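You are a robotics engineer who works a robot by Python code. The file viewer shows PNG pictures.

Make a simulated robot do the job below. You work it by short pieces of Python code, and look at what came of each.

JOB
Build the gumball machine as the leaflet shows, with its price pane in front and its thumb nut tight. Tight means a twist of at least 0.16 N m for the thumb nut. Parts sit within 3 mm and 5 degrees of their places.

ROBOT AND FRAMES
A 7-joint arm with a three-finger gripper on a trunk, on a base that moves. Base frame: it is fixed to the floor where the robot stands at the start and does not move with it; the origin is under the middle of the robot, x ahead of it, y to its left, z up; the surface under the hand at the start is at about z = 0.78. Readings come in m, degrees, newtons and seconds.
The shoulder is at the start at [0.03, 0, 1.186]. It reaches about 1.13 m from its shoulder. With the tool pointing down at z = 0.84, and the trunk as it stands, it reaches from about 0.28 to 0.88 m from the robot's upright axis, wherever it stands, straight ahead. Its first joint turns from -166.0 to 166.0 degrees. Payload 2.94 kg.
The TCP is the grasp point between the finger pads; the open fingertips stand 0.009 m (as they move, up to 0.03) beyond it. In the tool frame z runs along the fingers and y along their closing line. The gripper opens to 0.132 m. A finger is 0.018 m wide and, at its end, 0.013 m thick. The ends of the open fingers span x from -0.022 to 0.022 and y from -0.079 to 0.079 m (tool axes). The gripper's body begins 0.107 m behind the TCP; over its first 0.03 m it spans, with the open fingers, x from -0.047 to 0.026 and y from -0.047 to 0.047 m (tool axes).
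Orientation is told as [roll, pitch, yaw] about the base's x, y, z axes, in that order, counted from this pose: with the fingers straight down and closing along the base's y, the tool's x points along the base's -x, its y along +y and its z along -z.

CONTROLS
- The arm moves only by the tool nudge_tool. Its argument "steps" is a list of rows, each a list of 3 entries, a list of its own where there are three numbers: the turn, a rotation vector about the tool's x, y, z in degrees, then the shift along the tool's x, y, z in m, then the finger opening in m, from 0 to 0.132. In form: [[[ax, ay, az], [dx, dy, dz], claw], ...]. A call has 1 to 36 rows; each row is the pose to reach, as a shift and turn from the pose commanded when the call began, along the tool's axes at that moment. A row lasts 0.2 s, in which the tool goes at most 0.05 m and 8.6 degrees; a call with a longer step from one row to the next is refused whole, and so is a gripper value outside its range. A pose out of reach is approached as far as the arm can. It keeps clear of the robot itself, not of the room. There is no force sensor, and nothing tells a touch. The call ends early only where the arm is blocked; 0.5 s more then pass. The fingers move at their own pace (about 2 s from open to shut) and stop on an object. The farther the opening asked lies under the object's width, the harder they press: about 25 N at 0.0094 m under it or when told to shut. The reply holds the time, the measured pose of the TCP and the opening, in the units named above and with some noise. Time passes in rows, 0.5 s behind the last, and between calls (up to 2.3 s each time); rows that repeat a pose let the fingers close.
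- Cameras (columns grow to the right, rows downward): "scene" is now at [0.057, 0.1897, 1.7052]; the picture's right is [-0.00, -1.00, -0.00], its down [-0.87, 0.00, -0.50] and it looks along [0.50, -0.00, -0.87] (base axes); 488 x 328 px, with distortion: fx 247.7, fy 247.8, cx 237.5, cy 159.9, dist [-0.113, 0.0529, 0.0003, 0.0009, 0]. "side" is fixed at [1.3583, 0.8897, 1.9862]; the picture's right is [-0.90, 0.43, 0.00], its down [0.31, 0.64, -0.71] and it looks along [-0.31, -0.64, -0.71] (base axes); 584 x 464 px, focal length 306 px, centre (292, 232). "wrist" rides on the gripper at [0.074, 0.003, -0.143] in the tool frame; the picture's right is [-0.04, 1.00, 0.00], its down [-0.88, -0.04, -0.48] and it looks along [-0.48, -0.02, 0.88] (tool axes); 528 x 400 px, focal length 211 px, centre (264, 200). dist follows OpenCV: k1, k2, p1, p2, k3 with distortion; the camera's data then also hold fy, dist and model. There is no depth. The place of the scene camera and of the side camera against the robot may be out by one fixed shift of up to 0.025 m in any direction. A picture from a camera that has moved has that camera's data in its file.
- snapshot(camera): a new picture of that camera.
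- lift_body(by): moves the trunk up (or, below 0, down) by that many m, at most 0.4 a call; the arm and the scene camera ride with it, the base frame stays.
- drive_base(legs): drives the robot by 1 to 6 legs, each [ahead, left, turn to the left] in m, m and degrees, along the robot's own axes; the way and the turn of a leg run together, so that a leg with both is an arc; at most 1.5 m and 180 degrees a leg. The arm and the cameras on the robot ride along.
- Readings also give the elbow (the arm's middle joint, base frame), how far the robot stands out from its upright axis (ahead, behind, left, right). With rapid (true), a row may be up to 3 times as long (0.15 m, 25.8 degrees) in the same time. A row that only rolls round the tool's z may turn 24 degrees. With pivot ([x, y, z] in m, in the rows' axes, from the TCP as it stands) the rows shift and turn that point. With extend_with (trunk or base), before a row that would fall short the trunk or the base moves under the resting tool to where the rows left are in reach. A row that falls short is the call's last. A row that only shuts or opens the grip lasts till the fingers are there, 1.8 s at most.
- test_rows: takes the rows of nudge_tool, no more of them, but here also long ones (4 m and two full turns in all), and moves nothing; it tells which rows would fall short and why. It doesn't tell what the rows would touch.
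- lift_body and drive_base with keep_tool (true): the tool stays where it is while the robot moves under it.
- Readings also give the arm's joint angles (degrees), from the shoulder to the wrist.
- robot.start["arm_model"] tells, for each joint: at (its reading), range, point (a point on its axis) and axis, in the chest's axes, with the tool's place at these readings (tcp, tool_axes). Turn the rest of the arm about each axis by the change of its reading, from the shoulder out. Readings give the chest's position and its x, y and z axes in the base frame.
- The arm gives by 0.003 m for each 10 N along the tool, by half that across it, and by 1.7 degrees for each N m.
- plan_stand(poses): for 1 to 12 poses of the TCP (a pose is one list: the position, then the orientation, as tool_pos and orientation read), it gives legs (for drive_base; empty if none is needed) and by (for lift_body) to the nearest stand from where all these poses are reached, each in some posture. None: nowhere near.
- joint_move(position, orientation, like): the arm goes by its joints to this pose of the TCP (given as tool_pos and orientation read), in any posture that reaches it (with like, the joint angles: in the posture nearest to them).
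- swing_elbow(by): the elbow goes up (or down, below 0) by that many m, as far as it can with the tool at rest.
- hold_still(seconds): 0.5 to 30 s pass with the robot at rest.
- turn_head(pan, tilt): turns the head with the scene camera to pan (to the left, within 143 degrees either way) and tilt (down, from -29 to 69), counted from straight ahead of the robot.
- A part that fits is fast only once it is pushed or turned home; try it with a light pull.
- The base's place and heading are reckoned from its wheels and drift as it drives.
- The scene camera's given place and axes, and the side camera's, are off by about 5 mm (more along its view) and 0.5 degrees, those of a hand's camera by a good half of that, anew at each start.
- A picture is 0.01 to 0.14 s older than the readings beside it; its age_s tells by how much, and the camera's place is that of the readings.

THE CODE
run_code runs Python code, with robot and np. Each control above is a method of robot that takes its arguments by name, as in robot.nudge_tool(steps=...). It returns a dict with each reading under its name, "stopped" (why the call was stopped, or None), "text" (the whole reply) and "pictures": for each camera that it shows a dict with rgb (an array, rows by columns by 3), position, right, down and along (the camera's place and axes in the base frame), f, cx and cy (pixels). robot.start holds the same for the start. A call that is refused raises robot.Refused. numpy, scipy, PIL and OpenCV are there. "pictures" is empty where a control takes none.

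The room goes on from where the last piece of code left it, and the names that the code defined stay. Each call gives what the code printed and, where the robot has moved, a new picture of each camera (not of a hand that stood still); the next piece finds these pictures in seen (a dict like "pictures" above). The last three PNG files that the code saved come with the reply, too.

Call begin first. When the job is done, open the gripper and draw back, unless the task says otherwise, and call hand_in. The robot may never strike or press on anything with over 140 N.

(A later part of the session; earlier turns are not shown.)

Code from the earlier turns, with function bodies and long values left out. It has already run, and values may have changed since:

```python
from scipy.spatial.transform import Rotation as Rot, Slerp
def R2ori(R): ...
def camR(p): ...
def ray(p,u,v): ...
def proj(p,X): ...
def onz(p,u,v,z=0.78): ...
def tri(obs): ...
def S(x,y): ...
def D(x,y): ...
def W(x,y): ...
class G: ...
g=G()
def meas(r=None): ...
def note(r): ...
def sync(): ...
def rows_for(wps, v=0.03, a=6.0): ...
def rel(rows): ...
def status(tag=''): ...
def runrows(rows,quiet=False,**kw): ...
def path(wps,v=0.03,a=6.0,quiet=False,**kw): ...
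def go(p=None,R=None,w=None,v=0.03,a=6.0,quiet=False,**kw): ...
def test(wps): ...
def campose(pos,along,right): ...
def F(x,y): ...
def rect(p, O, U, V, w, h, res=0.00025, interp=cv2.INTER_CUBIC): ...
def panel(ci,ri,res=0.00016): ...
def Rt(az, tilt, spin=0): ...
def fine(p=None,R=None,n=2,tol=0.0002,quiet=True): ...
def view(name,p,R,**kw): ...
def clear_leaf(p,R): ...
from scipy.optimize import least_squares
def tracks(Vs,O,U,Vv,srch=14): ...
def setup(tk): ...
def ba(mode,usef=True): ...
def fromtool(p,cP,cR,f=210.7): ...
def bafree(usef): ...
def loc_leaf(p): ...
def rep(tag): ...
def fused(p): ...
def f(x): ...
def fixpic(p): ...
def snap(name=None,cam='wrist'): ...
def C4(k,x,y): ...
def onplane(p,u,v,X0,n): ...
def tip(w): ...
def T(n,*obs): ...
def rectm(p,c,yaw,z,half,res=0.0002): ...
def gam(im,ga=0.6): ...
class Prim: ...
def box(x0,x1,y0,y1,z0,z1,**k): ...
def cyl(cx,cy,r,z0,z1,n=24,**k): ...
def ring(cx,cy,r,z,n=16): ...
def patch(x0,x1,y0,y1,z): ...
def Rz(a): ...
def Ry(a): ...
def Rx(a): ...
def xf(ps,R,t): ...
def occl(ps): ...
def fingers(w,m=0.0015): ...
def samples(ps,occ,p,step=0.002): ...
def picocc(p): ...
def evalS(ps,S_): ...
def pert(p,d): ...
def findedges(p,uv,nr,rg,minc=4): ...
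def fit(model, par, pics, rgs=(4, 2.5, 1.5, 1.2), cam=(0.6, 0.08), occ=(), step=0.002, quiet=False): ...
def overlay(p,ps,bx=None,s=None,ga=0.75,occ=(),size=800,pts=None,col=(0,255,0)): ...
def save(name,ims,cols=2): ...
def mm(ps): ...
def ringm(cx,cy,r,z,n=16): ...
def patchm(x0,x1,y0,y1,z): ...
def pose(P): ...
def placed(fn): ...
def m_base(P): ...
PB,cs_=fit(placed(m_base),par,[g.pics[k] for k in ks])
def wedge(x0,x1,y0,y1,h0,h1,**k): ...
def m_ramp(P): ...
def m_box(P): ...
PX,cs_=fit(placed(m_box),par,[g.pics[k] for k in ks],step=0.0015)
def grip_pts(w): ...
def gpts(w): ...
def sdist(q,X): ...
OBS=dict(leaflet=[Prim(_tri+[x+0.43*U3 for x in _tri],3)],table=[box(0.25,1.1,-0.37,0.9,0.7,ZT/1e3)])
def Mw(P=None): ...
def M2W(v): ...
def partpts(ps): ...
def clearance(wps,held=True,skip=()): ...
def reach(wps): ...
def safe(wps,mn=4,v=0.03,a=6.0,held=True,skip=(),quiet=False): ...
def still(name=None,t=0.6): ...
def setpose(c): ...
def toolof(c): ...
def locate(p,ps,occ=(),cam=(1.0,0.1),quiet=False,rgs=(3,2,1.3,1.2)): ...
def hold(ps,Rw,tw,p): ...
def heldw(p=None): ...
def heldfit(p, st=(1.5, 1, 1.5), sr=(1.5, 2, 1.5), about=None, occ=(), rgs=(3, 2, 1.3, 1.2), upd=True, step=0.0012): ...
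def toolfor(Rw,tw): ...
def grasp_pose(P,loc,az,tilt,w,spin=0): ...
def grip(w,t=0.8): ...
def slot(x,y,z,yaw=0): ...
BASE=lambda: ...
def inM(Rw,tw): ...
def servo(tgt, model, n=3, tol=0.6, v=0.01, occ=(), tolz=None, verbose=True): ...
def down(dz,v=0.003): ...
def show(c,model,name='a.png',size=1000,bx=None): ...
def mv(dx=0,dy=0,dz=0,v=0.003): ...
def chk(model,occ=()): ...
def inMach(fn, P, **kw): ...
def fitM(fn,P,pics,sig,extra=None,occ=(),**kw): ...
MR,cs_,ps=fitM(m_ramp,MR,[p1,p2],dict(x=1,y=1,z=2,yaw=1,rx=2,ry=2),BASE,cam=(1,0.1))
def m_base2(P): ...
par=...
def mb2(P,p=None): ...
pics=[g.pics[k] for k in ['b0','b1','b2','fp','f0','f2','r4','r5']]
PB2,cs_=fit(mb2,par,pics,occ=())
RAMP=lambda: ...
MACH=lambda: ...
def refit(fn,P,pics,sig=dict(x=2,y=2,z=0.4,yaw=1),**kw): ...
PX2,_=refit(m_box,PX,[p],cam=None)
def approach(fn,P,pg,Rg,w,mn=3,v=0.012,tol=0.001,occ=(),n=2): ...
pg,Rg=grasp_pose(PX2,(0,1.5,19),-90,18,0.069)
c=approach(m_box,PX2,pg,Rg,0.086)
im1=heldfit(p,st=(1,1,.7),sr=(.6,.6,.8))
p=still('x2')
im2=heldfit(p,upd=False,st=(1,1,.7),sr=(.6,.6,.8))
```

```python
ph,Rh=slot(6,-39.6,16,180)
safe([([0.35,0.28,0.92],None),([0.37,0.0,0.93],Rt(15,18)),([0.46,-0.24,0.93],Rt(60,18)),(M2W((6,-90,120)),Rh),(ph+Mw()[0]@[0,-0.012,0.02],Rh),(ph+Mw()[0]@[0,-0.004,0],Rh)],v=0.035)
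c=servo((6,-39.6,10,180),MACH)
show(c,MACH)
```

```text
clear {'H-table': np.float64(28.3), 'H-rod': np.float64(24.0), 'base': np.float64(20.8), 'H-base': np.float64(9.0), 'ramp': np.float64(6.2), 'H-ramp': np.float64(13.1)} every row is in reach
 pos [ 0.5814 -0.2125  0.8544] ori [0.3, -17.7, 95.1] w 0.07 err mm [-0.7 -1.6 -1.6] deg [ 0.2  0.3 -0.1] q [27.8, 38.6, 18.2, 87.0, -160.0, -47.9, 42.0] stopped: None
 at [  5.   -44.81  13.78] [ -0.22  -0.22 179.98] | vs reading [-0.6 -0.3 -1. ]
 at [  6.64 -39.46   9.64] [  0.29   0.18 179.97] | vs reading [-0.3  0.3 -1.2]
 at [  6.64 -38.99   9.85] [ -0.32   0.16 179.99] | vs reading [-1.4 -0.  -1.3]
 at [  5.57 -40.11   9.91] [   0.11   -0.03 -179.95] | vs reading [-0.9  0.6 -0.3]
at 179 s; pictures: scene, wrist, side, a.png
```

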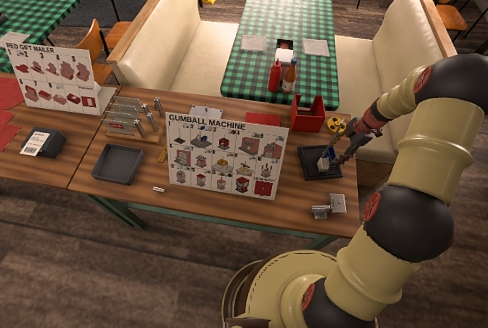

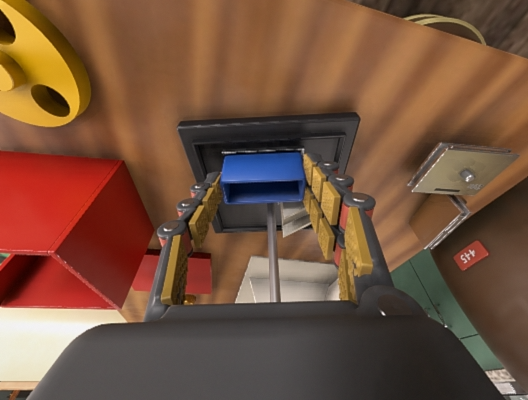

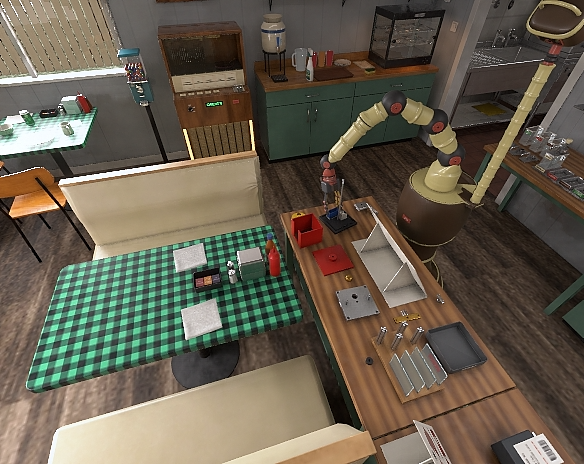

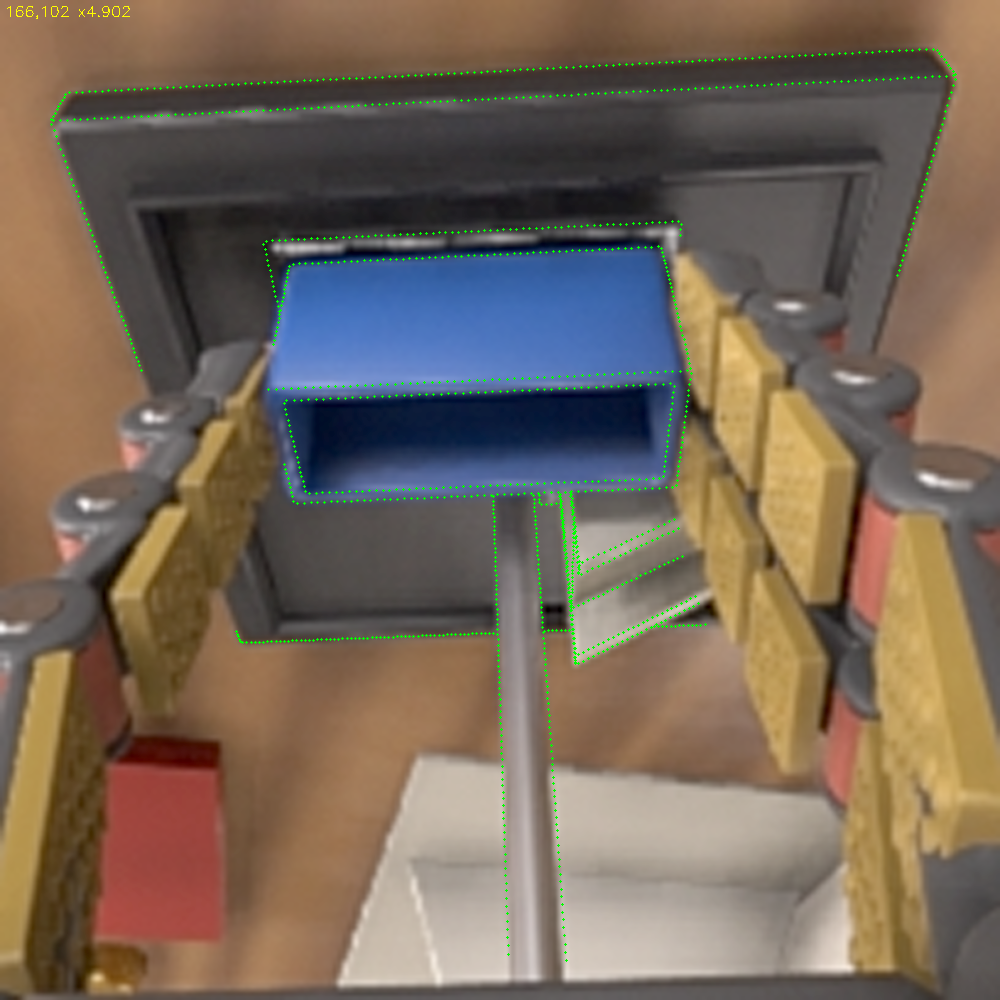

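```python
PB['rr']=4.0
mv(0.2,0.6,-4);c=chk(MACH)
mv(0,0,-3);c=chk(MACH)
mv(0,0,-2);c=chk(MACH)
show(c,MACH,bx=(262,175,60))
```

```text
part [  5.69 -39.63   6.12] [   0.13    0.05 -179.98] | cmd [  6.2 -39.    6. ] [  0.   0. 180.] | reading [  6.05 -39.48   6.87] w 0.07
part [  5.67 -39.33   5.59] [  -0.09    0.18 -179.91] | cmd [  6.2 -39.    3. ] [  0.   0. 180.] | reading [  5.92 -39.37   6.23] w 0.07
part [  5.51 -39.11   2.02] [  -0.02   -0.03 -179.78] | cmd [  6.2 -39.    1. ] [  0.   0. 180.] | reading [  6.38 -39.38   2.79] w 0.07
at 183 s; pictures: scene, wrist, side, a.png
```

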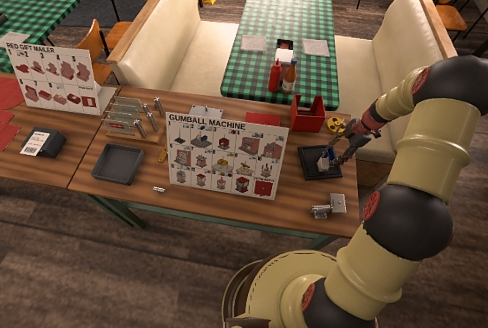

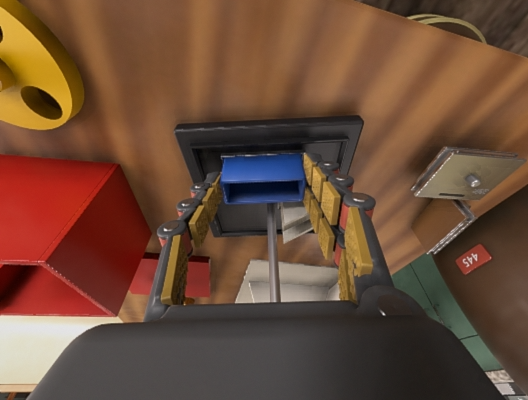

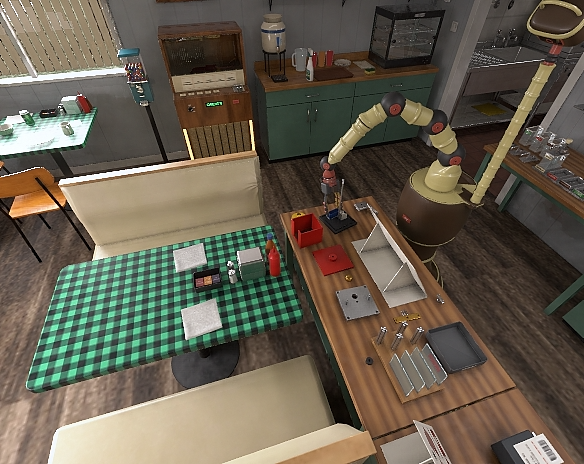

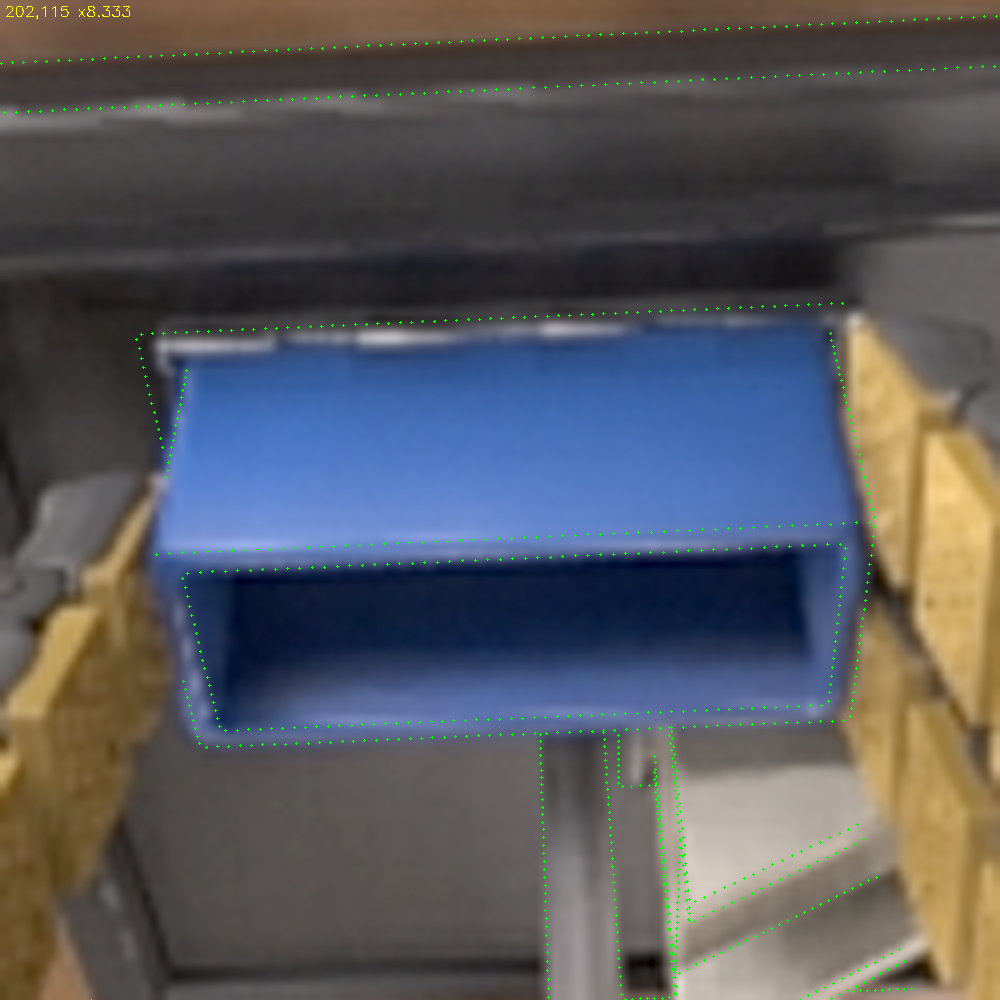

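```python
mv(0,0,-3);c=chk(MACH)
mv(0,0,3)
grip(0.082,0.5);g.held=None
go(g.pc-g.Rc[:,2]*0.06,v=0.012)
p1=still('x3')
MX=dict(PX,x=5.6,y=-39.2,z=2,yaw=180,rx=0,ry=0)
MX,cs_,ps=fitM(m_box,MX,[p1],dict(x=1,y=1,z=1,yaw=1,rx=1,ry=1),MACH,cam=(1,0.1))
save('a.png',[overlay(c,ps,size=1000) for c in cs_])
```

```text
part [  5.52 -39.14   1.93] [  -0.2    -0.   -179.77] | cmd [  6.2 -39.   -2. ] [  0.   0. 180.] | reading [  6.04 -39.25   3.  ] w 0.07
width 0.0821
 pos [ 0.583  -0.2267  0.8984] ori [0.4, -17.2, 95.4] w 0.0821 err mm [-0.5 -2.5  0.1] deg [-0.3  0.3  0.2] q [28.5, 35.8, 16.4, 87.1, -162.2, -51.9, 43.5] stopped: None
fit n=935 med=0.22 x=6.09(0.33) y=-39.56(0.52) z=2.05(0.52) yaw=179.78(0.51) rx=0.25(0.56) ry=0.16(0.61)
at 188 s; pictures: scene, wrist, side, a.png
```

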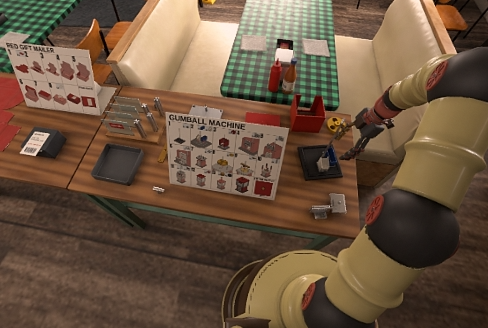

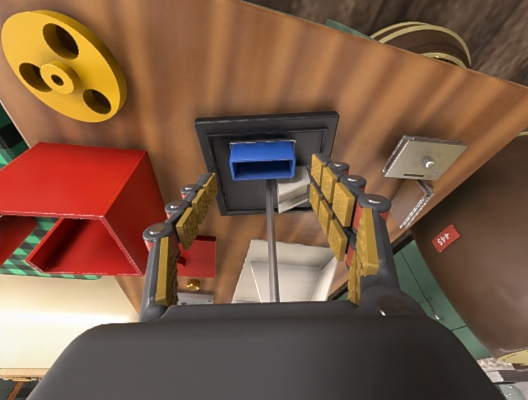

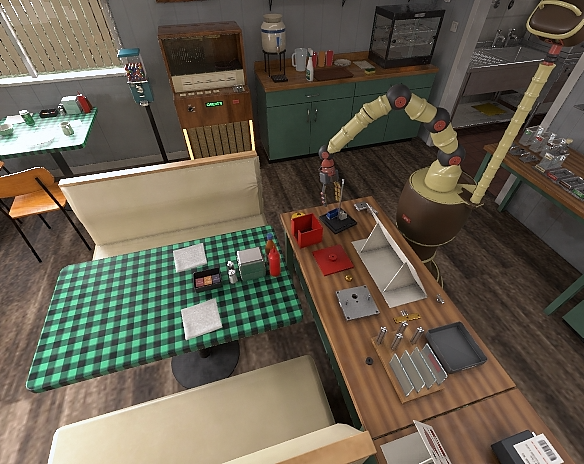

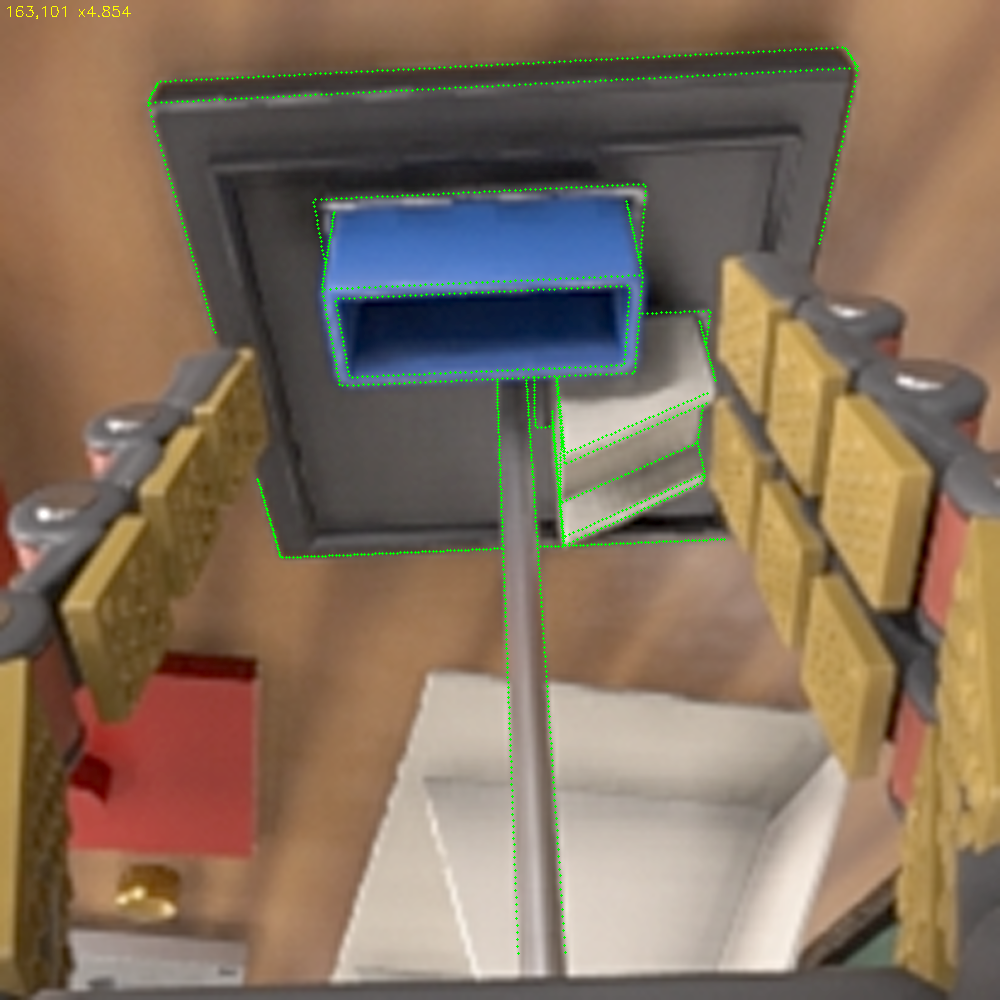

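```python
MX.update(rx=0,ry=0)
CBOX=lambda: inMach(m_box,MX)(MX)
OBS['cbox']=CBOX()[:1]
MACH=lambda: BASE()+RAMP()+CBOX()
def m_body(P):
    a,b,t,h,w,s=P['a'],P['b'],P['t'],P['h'],P['w'],P['s']
    o=[box(a-t,a,-b,b,0,h),box(-a,a,b-t,b,0,h),box(-a,a,-b,-b+t,0,h),box(-a,-a+t,w,b,0,h),box(-a,-a+t,-b,-w,0,h),box(-a,-a+t,-w,w,0,s,skip='v')]
    return o
par=dict(x=(794,2),y=(-123.5,2),z=(783,1),yaw=(176.5,1),rx=(0,.5),ry=(0,.5),a=(62.5,1),b=(62.5,1),t=(4,.5),h=(105,2),w=(31,1),s=(10,3))
PD,cs_=fit(placed(m_body),par,[g.pics[k] for k in ['f0','f1','f2','x3','r4','f3']],step=0.003)
save('a.png',[overlay(c,placed(m_body)(PD),size=600) for c in cs_],3)
```

```text
fit n=3115 med=0.22 x=794.33(0.38) y=-123.16(0.34) z=781.25(0.48) yaw=176.58(0.04) rx=-0.00(0.06) ry=-0.23(0.06) a=63.15(0.11) b=63.08(0.10) t=4.93(0.06) h=108.30(0.26) w=31.36(0.11) s=9.36(0.61)
at 188 s; pictures: a.png
```

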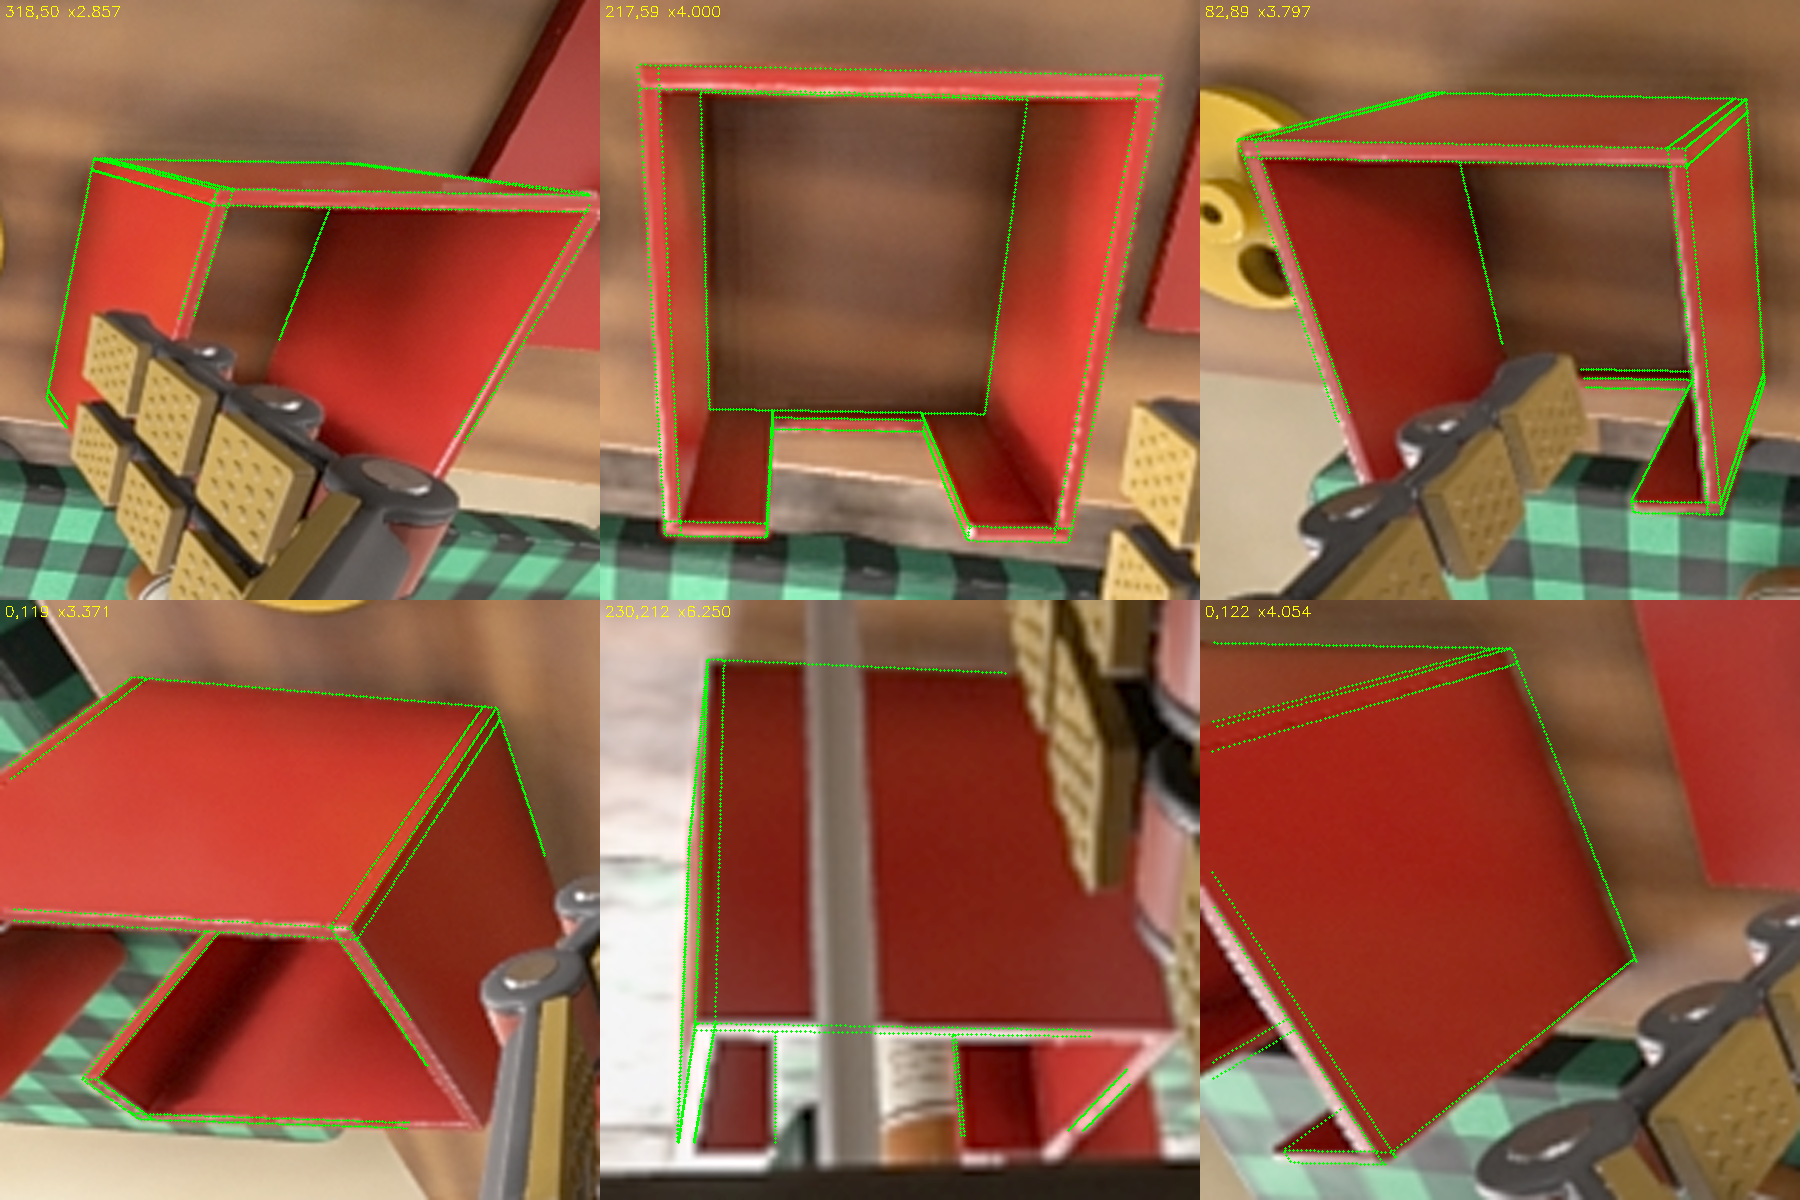

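```python
src=open('/workdir/runs/start0/kit.py').read()
src=src.replace("for t in (np.arange(m)+.5)/m: S_.append((k,i,j,t));X.append(q.V[i]*(1-t)+q.V[j]*t)",
"""for t in (np.arange(m)+.5)/m:
                S_.append((k,i,j,t));X.append(q.V[i]*(1-t)+q.V[j]*t);NA.append(N[a]);NB.append(N[b])""").replace("S_=[];X=[]\n","S_=[];X=[];NA=[];NB=[]\n")
src=src.replace("    uv=proj(p,X);h,w=p['rgb']","""    NA=np.array(NA);NB=np.array(NB)
    def ins(Y):
        r=np.zeros(len(Y),bool)
        for N,d in PL: r|=(Y@N.T-d).max(1)<0
        return r
    e=1.2e-4;s1=ins(X+e*(NB-NA));s2=ins(X+e*(NA-NB));s3=ins(X+e*(NA+NB));ok&=~((s1!=s2)&~s3)
    uv=proj(p,X);h,w=p['rgb']""")
open('/workdir/runs/start0/kit.py','w').write(src);exec(src)
PD['ry']=0;PD['rx']=0
PD,cs_=refit(m_body,PD,[g.pics[k] for k in ['f0','f1','f2','x3','r4','f3']],dict(x=1,y=1,z=1,yaw=.5,a=.5,b=.5,t=.5,h=1,w=1,s=2),step=0.003)
save('a.png',[overlay(c,placed(m_body)(PD),size=600) for c in cs_[1:4]],3)
OBS['body']=placed(m_body)(PD)
sync()
pg,Rg=grasp_pose(PD,(2,0,78),180,30,0.126)
print(pg,R2ori(Rg))
wps=[([0.58,-0.27,0.95],None,0.132),([0.6,-0.30,1.16],Rt(60,15)),([0.7,-0.18,1.18],Rt(0,0)),(pg+[0,0,0.25],Rg),(pg+[0,0,0.07],Rg)]
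print(clearance(wps),reach(wps))
Rm=Rt(-93.4,30);Rf_=Rt(-174.5,30)
w2=wps+[(pg,Rg),(pg+[0,0,0.33],Rg),([0.7,-0.14,1.2],Rm),(M2W((8,0,400)),Rf_),(M2W((8,0,92)),Rf_)]
print(reach(w2))
```

```text
fit n=2753 med=0.19 x=794.41(0.33) y=-123.53(0.29) z=781.27(0.46) yaw=176.57(0.04) a=62.88(0.10) b=62.89(0.10) t=4.95(0.06) h=109.00(0.22) w=31.26(0.11) s=9.75(0.58)
[ 0.7863 -0.123   0.8699] [  0.     -30.      -3.4298]
{} would fall short: row 3, 4, 5 (row 3: joint 3, 5 at its end (1 is at the shoulder); short by 0.128 m and 51.0 degrees; another posture of the arm reaches the last pose; with extend_with the robot looks for a place from which the rows are in reach)
would fall short: row 3, 4, 5, 7, 8, 9, 10 (row 3: joint 3, 5 at its end (1 is at the shoulder); short by 0.128 m and 51.0 degrees; another posture of the arm reaches the last pose; with extend_with the robot looks for a place from which the rows are in reach)
at 188 s; pictures: scene, wrist, side, a.png
```

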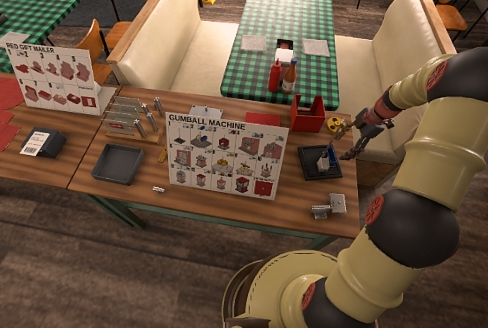

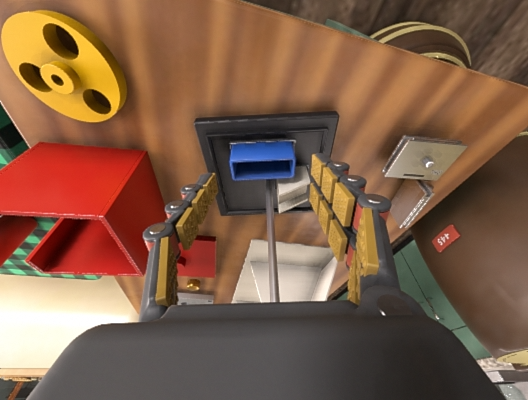

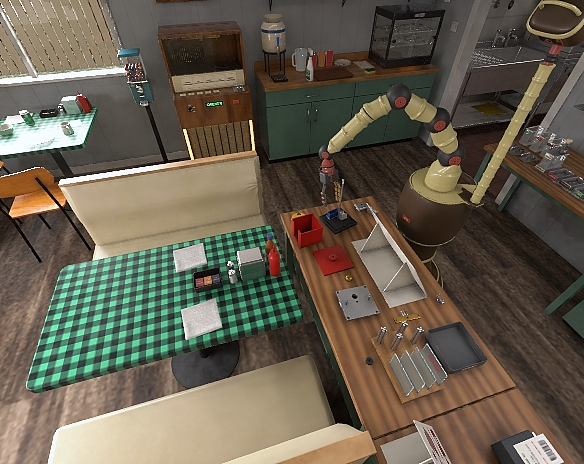

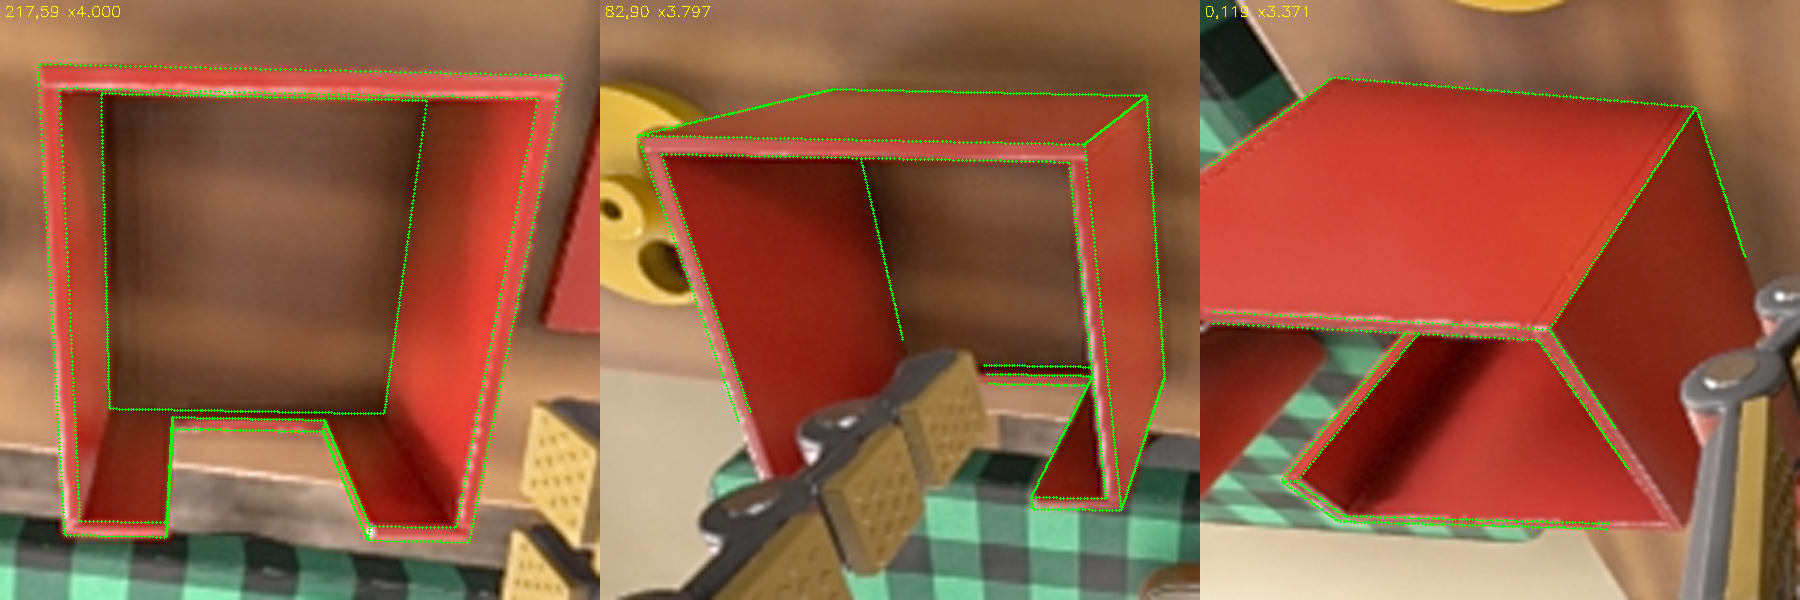

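```python
AM=robot.start['arm_model'];Q0=np.array(AM['at']);QP=np.array(AM['point']);QA=np.array(AM['axis']);QA/=np.linalg.norm(QA,axis=1)[:,None];QR=np.array(AM['range'])
def fk(q,ch=None):
    ch=np.array(g.last['chest position']) if ch is None else ch
    R=np.eye(3);t=np.zeros(3);pts=[]
    for i in range(7):
        pts.append(R@QP[i]+t+ch);Ri=Rot.from_rotvec(QA[i]*np.radians(q[i]-Q0[i])).as_matrix();t=t+R@(QP[i]-Ri@QP[i]);R=R@Ri
    return R@np.array(AM['tcp'])+t+ch,R@np.array(AM['tool_axes']).T,np.array(pts)
def ik(p,R,q0,ch=None,lim=True):
    q0=np.array(q0,float)
    def f(q):
        a,b,_=fk(q,ch);return np.r_[(a-p)*1000,Rot.from_matrix(b@R.T).as_rotvec(degrees=True)*3,(q-q0)*0.002,(q[2]-35)*0.002]
    s=least_squares(f,np.clip(q0,QR[:,0]+1e-3,QR[:,1]-1e-3),bounds=(QR[:,0],QR[:,1]));return s.x,np.abs(s.fun[:6]).max()
print(fk(g.last['joint angles'])[0],g.last['tool_pos'])
def jm(p,R,like=None):
    kw=dict(position=[float(x) for x in p],orientation=[float(x) for x in R2ori(R)])
    if like is not None: kw['like']=[float(x) for x in like]
    r=note(robot.joint_move(**kw));g.pc,g.Rc=np.array(p,float),R;status('jm');sync()
safe([([0.56,-0.30,0.95],None,0.132),([0.52,-0.38,1.18],Rt(70,20))],v=0.04)
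q,e=ik(np.array([0.52,-0.38,1.2]),Rt(0,5),[35,15,10,90,0,60,-35]);print(q,e)
jm([0.52,-0.38,1.2],Rt(0,5),q)
wps=[([0.72,-0.18,1.2],Rt(0,10)),(pg+[0,0,0.25],Rg),(pg+[0,0,0.07],Rg)]
w2=wps+[(pg,Rg),(pg+[0,0,0.33],Rg),([0.7,-0.14,1.2],Rm),(M2W((8,0,400)),Rf_),(M2W((8,0,92)),Rf_)]
print(reach(w2),g.last['chest position'])
for dz in(0,0.12,0.2):
    q=np.array(g.last['joint angles'])
    for p_,R_ in w2:
        q,e=ik(np.array(p_),R_,q,np.array([0.005,0,1.186+dz]));print(dz,q.round(0),round(e,1))
```

```text
[ 0.5811 -0.2258  0.9061] [0.5827, -0.2267, 0.8984]
clear {} every row is in reach
 pos [ 0.5618 -0.2894  0.9445] ori [0.2, -17.5, 95.4] w 0.1314 err mm [  41.8   90.6 -235.5] deg [-2.5  0.5 25.5] q [34.4, 35.8, 13.3, 85.9, -164.1, -57.2, 40.0] stopped: None
[ 38.9358  12.2875  17.7701  79.0451   3.2846  67.1851 -40.1172] 2.449067121684161e-05
jm pos [ 0.5205 -0.3795  1.1999] ori [-0.1, -5.1, 0.0] w 0.1314 err mm [ 0.5  0.5 -0.1] deg [-0.1 -0.1 -0. ] q [39.3, 15.5, 9.4, 84.0, 3.5, 66.8, -40.6] stopped: None
every row is in reach [0.0037, -0.0018, 1.1635]
0 [ 16.  22.  18.  66.   3.  64. -17.] 0.0
0 [ 10.  16.  31.  73.   7.  30. -12.] 0.0
0 [ 10.  27.  39.  72.  15.  14. -21.] 0.0
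0 [ 10.  32.  42.  68.  23.   9. -29.] 0.0
0 [ 10.  13.  30.  68.   6.  39. -10.] 0.0
0 [  1.  18.  32.  56. -31.  77. 101.] 0.0
0 [ 12.  22.  31.  52.  -9. 103. 163.] 0.0
0 [ 12.  38.  41.  54.  -9.  76. 167.] 0.0
0.12 [ 16.  26.  22.  73.   3.  51. -18.] 0.0
0.12 [ 10.  24.  33.  76.  11.  18. -17.] 0.0
0.12 [ 10.  35.  48.  61.  28.   7. -34.] 0.0
0.12 [ 10.  40.  54.  51.  37.   6. -43.] 0.0
0.12 [ 10.  14.  41.  67.   7.  28. -13.] 0.0
0.12 [  1.  20.  41.  57. -33.  67. 107.] 0.0
0.12 [ 12.  25.  36.  56.  -9.  91. 164.] 0.0
0.12 [ 12.  51.  40.  49.  -9.  70. 168.] 0.0
0.2 [ 16.  30.  24.  74.   4.  43. -18.] 0.0
0.2 [ 10.  30.  36.  74.  18.  12. -24.] 0.0
0.2 [ 10.  41.  57.  48.  35.   6. -41.] 0.0
0.2 [ 11.  50.  59.  38.  42.   5. -48.] 0.0
0.2 [ 10.  18.  46.  66.  10.  21. -15.] 0.0
0.2 [  1.  24.  45.  56. -34.  62. 111.] 0.0
0.2 [ 12.  29.  39.  56.  -9.  85. 166.] 0.0
0.2 [ 12.  61.  38.  42.  -9.  67. 168.] 0.0
at 195 s; pictures: scene, wrist, side
```

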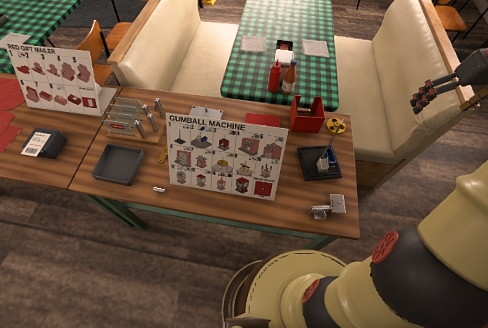

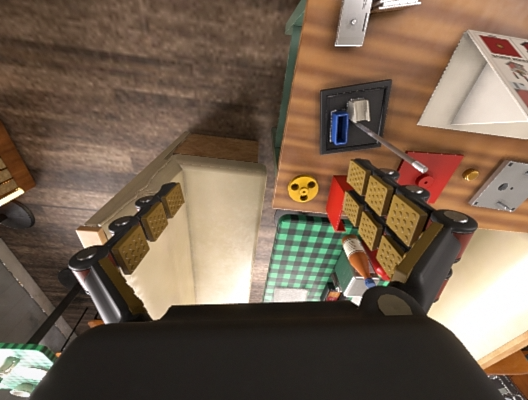

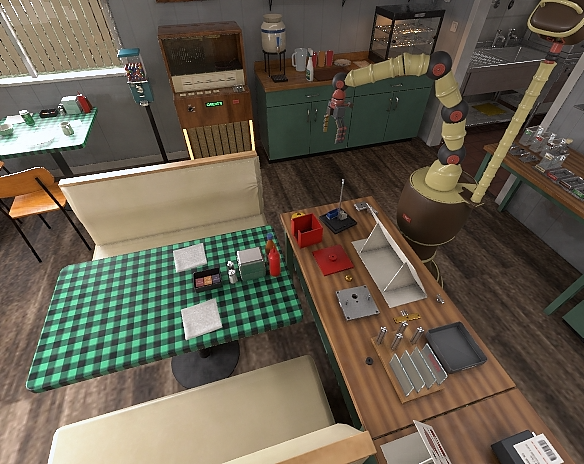

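```python
def runrows(rows,quiet=False,lim=0.014,**kw):
    while rows:
        n=0
        for p,R,w in rows[:36]:
            if np.degrees(np.linalg.norm(Rot.from_matrix(g.Rc.T@R).as_rotvec()))>170: break
            n+=1
        ch,rows=rows[:n],rows[n:]
        r=note(robot.nudge_tool(steps=rel(ch),**kw))
        g.pc,g.Rc,g.w=ch[-1];pm,Rm_=meas()
        tx=r['text'].lower()
        if r['stopped'] or 'short' in tx or np.linalg.norm(pm-g.pc)>lim or np.degrees(Rot.from_matrix(Rm_.T@g.Rc).magnitude())>3:
            status('STOP'); print(r['text'][:600]); sync(); raise RuntimeError('stopped or short: '+str(r['stopped']))
    if not quiet: status()
    return r
p=still('h0');c=locate(p,MACH())
show(c,MACH)
```

```text
fit n=1155 med=0.26 
 located: vs reading [-0.94  1.21 -1.54] vs cmd [-0.65  0.96 -1.5 ] [ 0.01 -0.15  0.15]
at 196 s; pictures: scene, wrist, side, a.png
```

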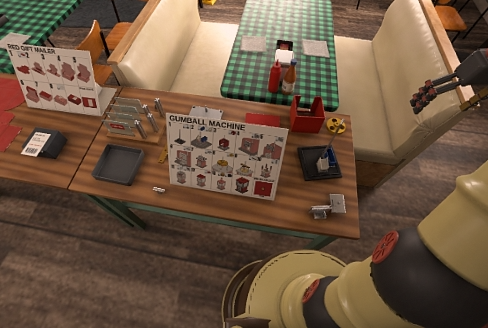

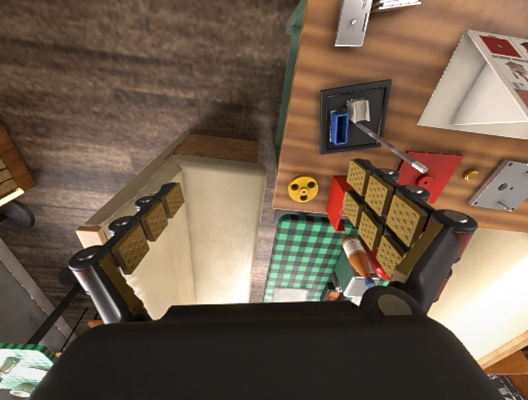

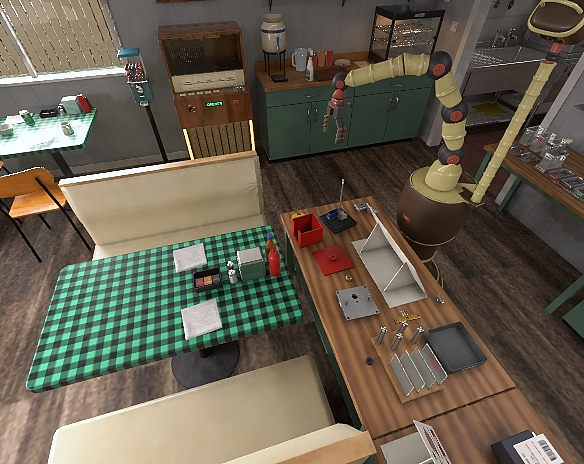

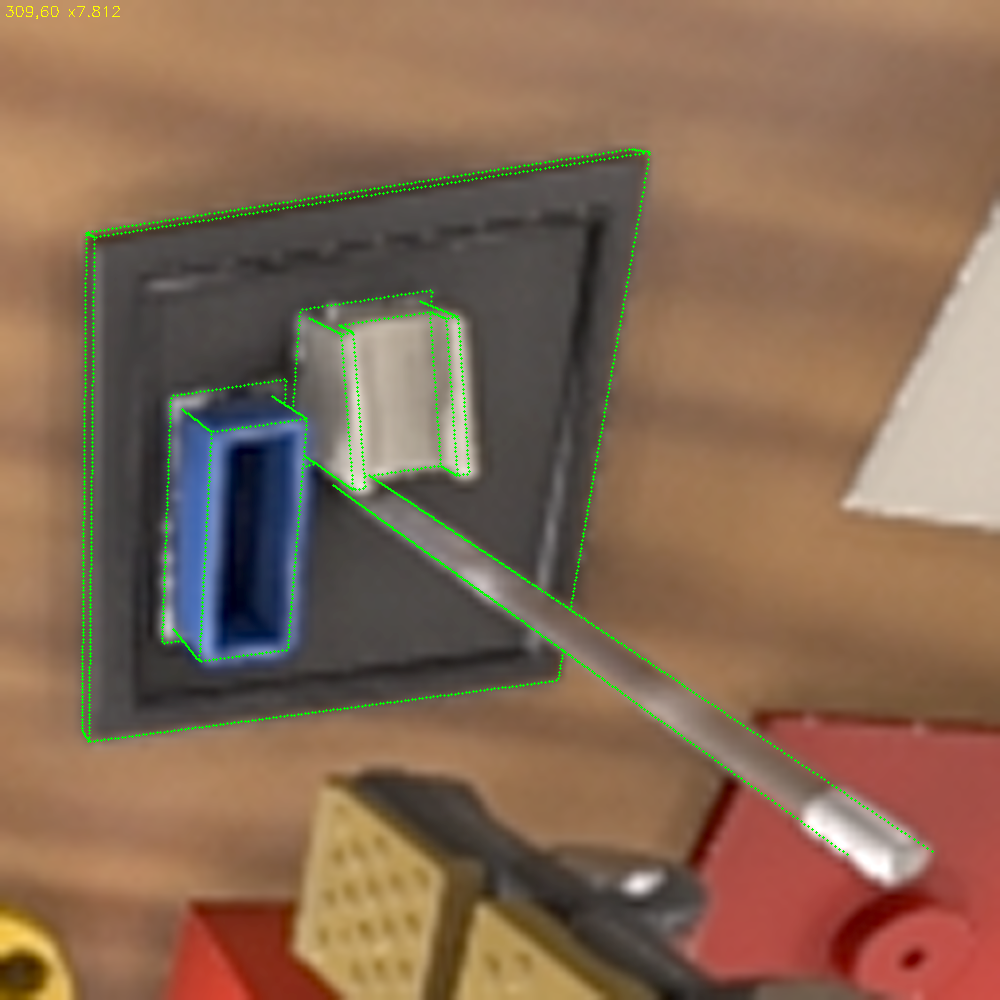

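```python
def armclear(q,ch=None):
    _,_,pts=fk(q,ch);s=np.linspace(0,1,40)[:,None]
    X=np.vstack([pts[3]+(pts[5]-pts[3])*s,pts[4]+(pts[5]-pts[4])*s])
    rod=np.array([M2W((0,0,z)) for z in range(0,283,4)])
    return round(np.linalg.norm(X[:,None]-rod[None],axis=2).min()*1000),round(min(sdist(OBS['leaflet'][0],X))*1000)
def simq(wps,dz=0,q=None,pr=True):
    q=np.array(g.last['joint angles'] if q is None else q);ch=np.array(g.last['chest position'])+[0,0,dz]
    pc,Rc=g.pc,g.Rc
    for wp in wps:
        rows=rows_for([wp],0.06,12);cl=[]
        for p_,R_,_ in rows: q,e=ik(p_,R_,q,ch);cl.append(armclear(q,ch)+(-round(e,1),))
        g.pc,g.Rc=rows[-1][:2]
        if pr: print(q.round(0),np.min(cl,axis=0))
    g.pc,g.Rc=pc,Rc;return q
simq(w2);print();simq(w2,0.12)
```

```text
[ 15.  17.  30.  54.   3.  69. -16.] [398. 163.  -0.]
[ 10.  11.  39.  65.   6.  35. -11.] [293. 118.  -0.]
[ 10.  24.  40.  70.  12.  16. -18.] [134. 111.  -0.]
[ 10.  31.  40.  70.  19.  10. -25.] [ 91. 111.  -0.]
[ 10.  12.  30.  66.   5.  42. -10.] [124. 111.  -0.]
[  0.  18.  33.  53. -30.  80.  99.] [372. 139.  -0.]
[ 12.  20.  35.  46.  -9. 107. 162.] [366. 140.  -0.]
[ 12.  37.  38.  56.  -9.  78. 167.] [123. 124.  -0.]

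[ 15.  20.  31.  64.   3.  55. -17.] [401. 165.  -0.]
[ 10.  19.  39.  71.   9.  22. -15.] [293. 125.  -0.]
[ 10.  34.  44.  65.  26.   8. -32.] [134. 111.  -0.]
[ 10.  40.  50.  57.  38.   6. -43.] [ 93. 111.  -0.]
[ 10.  18.  31.  74.   7.  28. -12.] [124. 111.  -0.]
[  0.  22.  34.  61. -33.  68. 107.] [372. 144.  -0.]
[ 12.  25.  35.  56.  -9.  94. 164.] [380. 150.  -0.]
[ 12.  50.  36.  53.  -9.  70. 168.] [132. 125.  -0.]
at 196 s; pictures: none, as the robot has not moved
```

```python
pg,Rg=grasp_pose(PD,(2,0,78),180,30,0.126)
safe([([0.72,-0.18,1.2],Rt(0,10)),(pg+[0,0,0.25],Rg),(pg+[0,0,0.06],Rg,0.132)],v=0.04)
p=still('d0')
c=locate(p,placed(m_body)(PD))
print(inM(*pose(PD)),(pose(PD)[0].T@(c['tp']-pose(PD)[1])*1000).round(1))
save('a.png',[overlay(c,placed(m_body)(PD),size=1000)])
```

```text
clear {'body': np.float64(20.3)} every row is in reach
 pos [ 0.7842 -0.1209  0.9258] ori [0.2, -29.8, -3.7] w 0.1314 err mm [-2.1  2.1 -4.1] deg [ 0.2  0.2 -0.2] q [10.5, 29.9, 27.0, 81.9, 18.1, 11.8, -23.6] stopped: None
fit n=1071 med=0.27 
 located: vs reading [-0.8   0.16  0.38] vs cmd [-2.58  2.77 -3.43] [ 0.28  0.3  -0.3 ]
(array([225.58,  13.94, -13.03]), array([  0.  ,   0.  , 171.09])) [ 10.9  -2.6 145.2]
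at 200 s; pictures: scene, wrist, side, a.png
```

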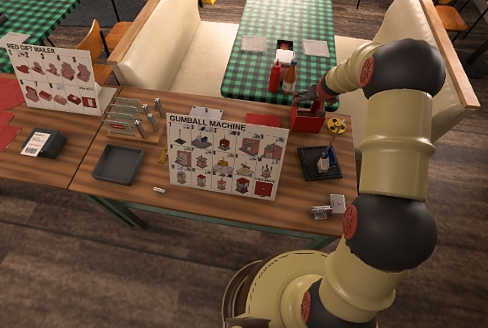

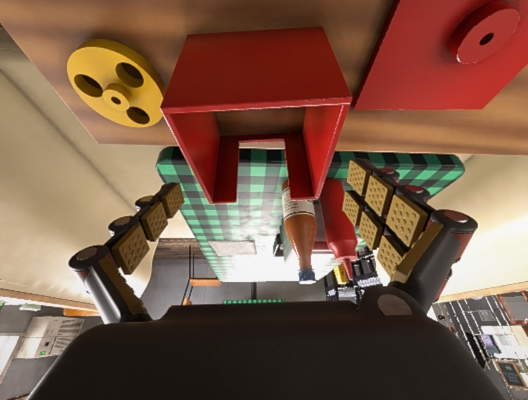

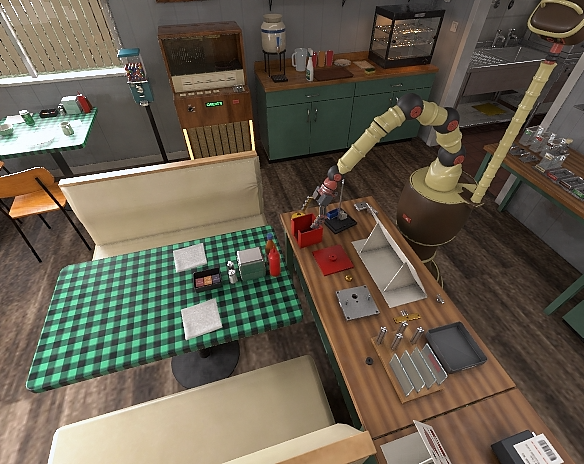

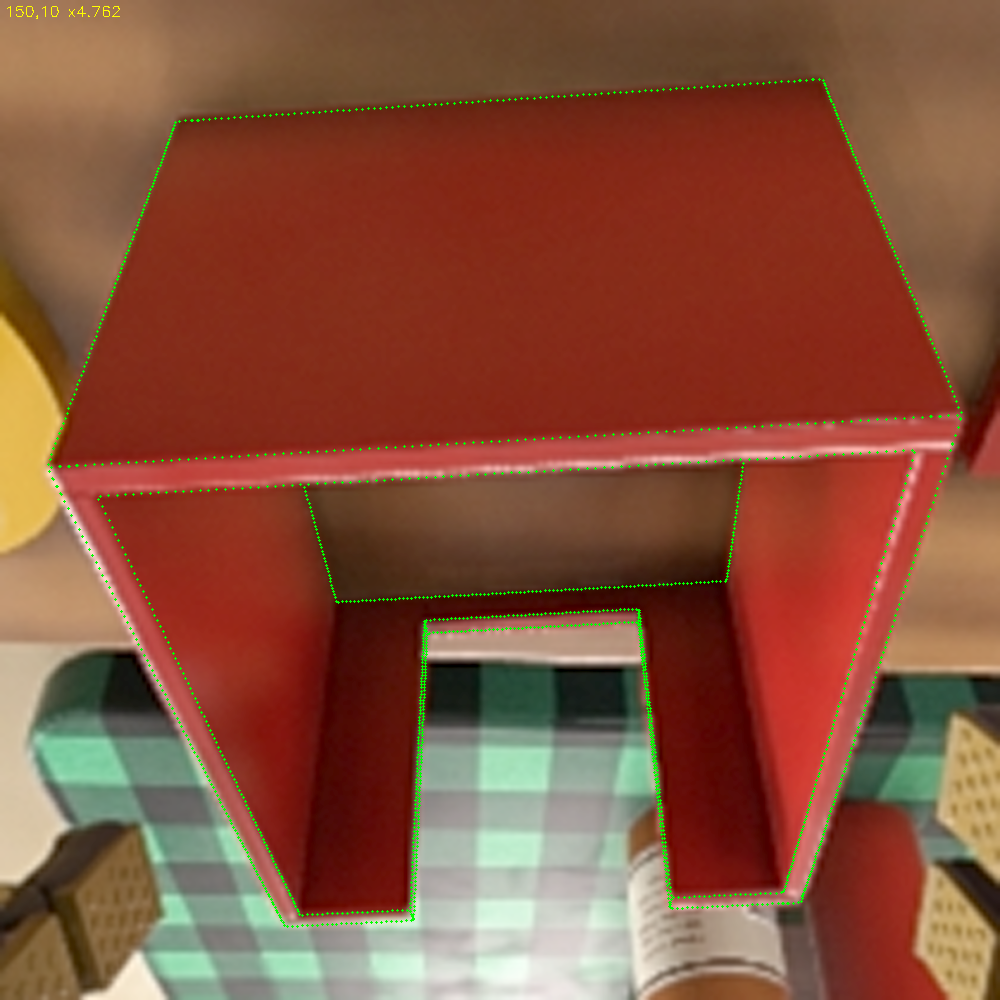

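```python
setpose(c)
c=approach(m_body,PD,pg+[0,0,0.047],Rg,0.132,mn=1,tol=0.0008)
setpose(c)
go(pg+[0,0,0.028],Rg,v=0.006)
p=still();c=locate(p,placed(m_body)(PD));print((pose(PD)[0].T@(c['tp']-pose(PD)[1])*1000).round(1))
save('a.png',[overlay(c,placed(m_body)(PD),size=1000,bx=(264,150,150))])
```

```text
grasp err [ 0.6 -0.7  1.8] reading [ 0.8 -0.5  1.1]
 grasp err [ 0.8 -0.1  0.3] reading [ 1.1  0.1 -0.9]
 grasp err [ 0.2 -0.9  0.6] reading [ 1.1 -1.1 -0.3]
 pos [ 0.7862 -0.1226  0.8987] ori [0.0, -30.1, -3.2] w 0.1314 err mm [-0.1  0.4  0.8] deg [-0.  -0.1  0.2] q [10.6, 31.6, 29.3, 79.8, 21.6, 9.8, -27.6] stopped: None
fit n=1054 med=0.28 
 located: vs reading [-0.12  0.46  0.26] vs cmd [-0.11  0.76  0.53] [-0.03  0.08 -0.15]
[  8.3  -0.8 117.2]
at 207 s; pictures: scene, wrist, side, a.png
```

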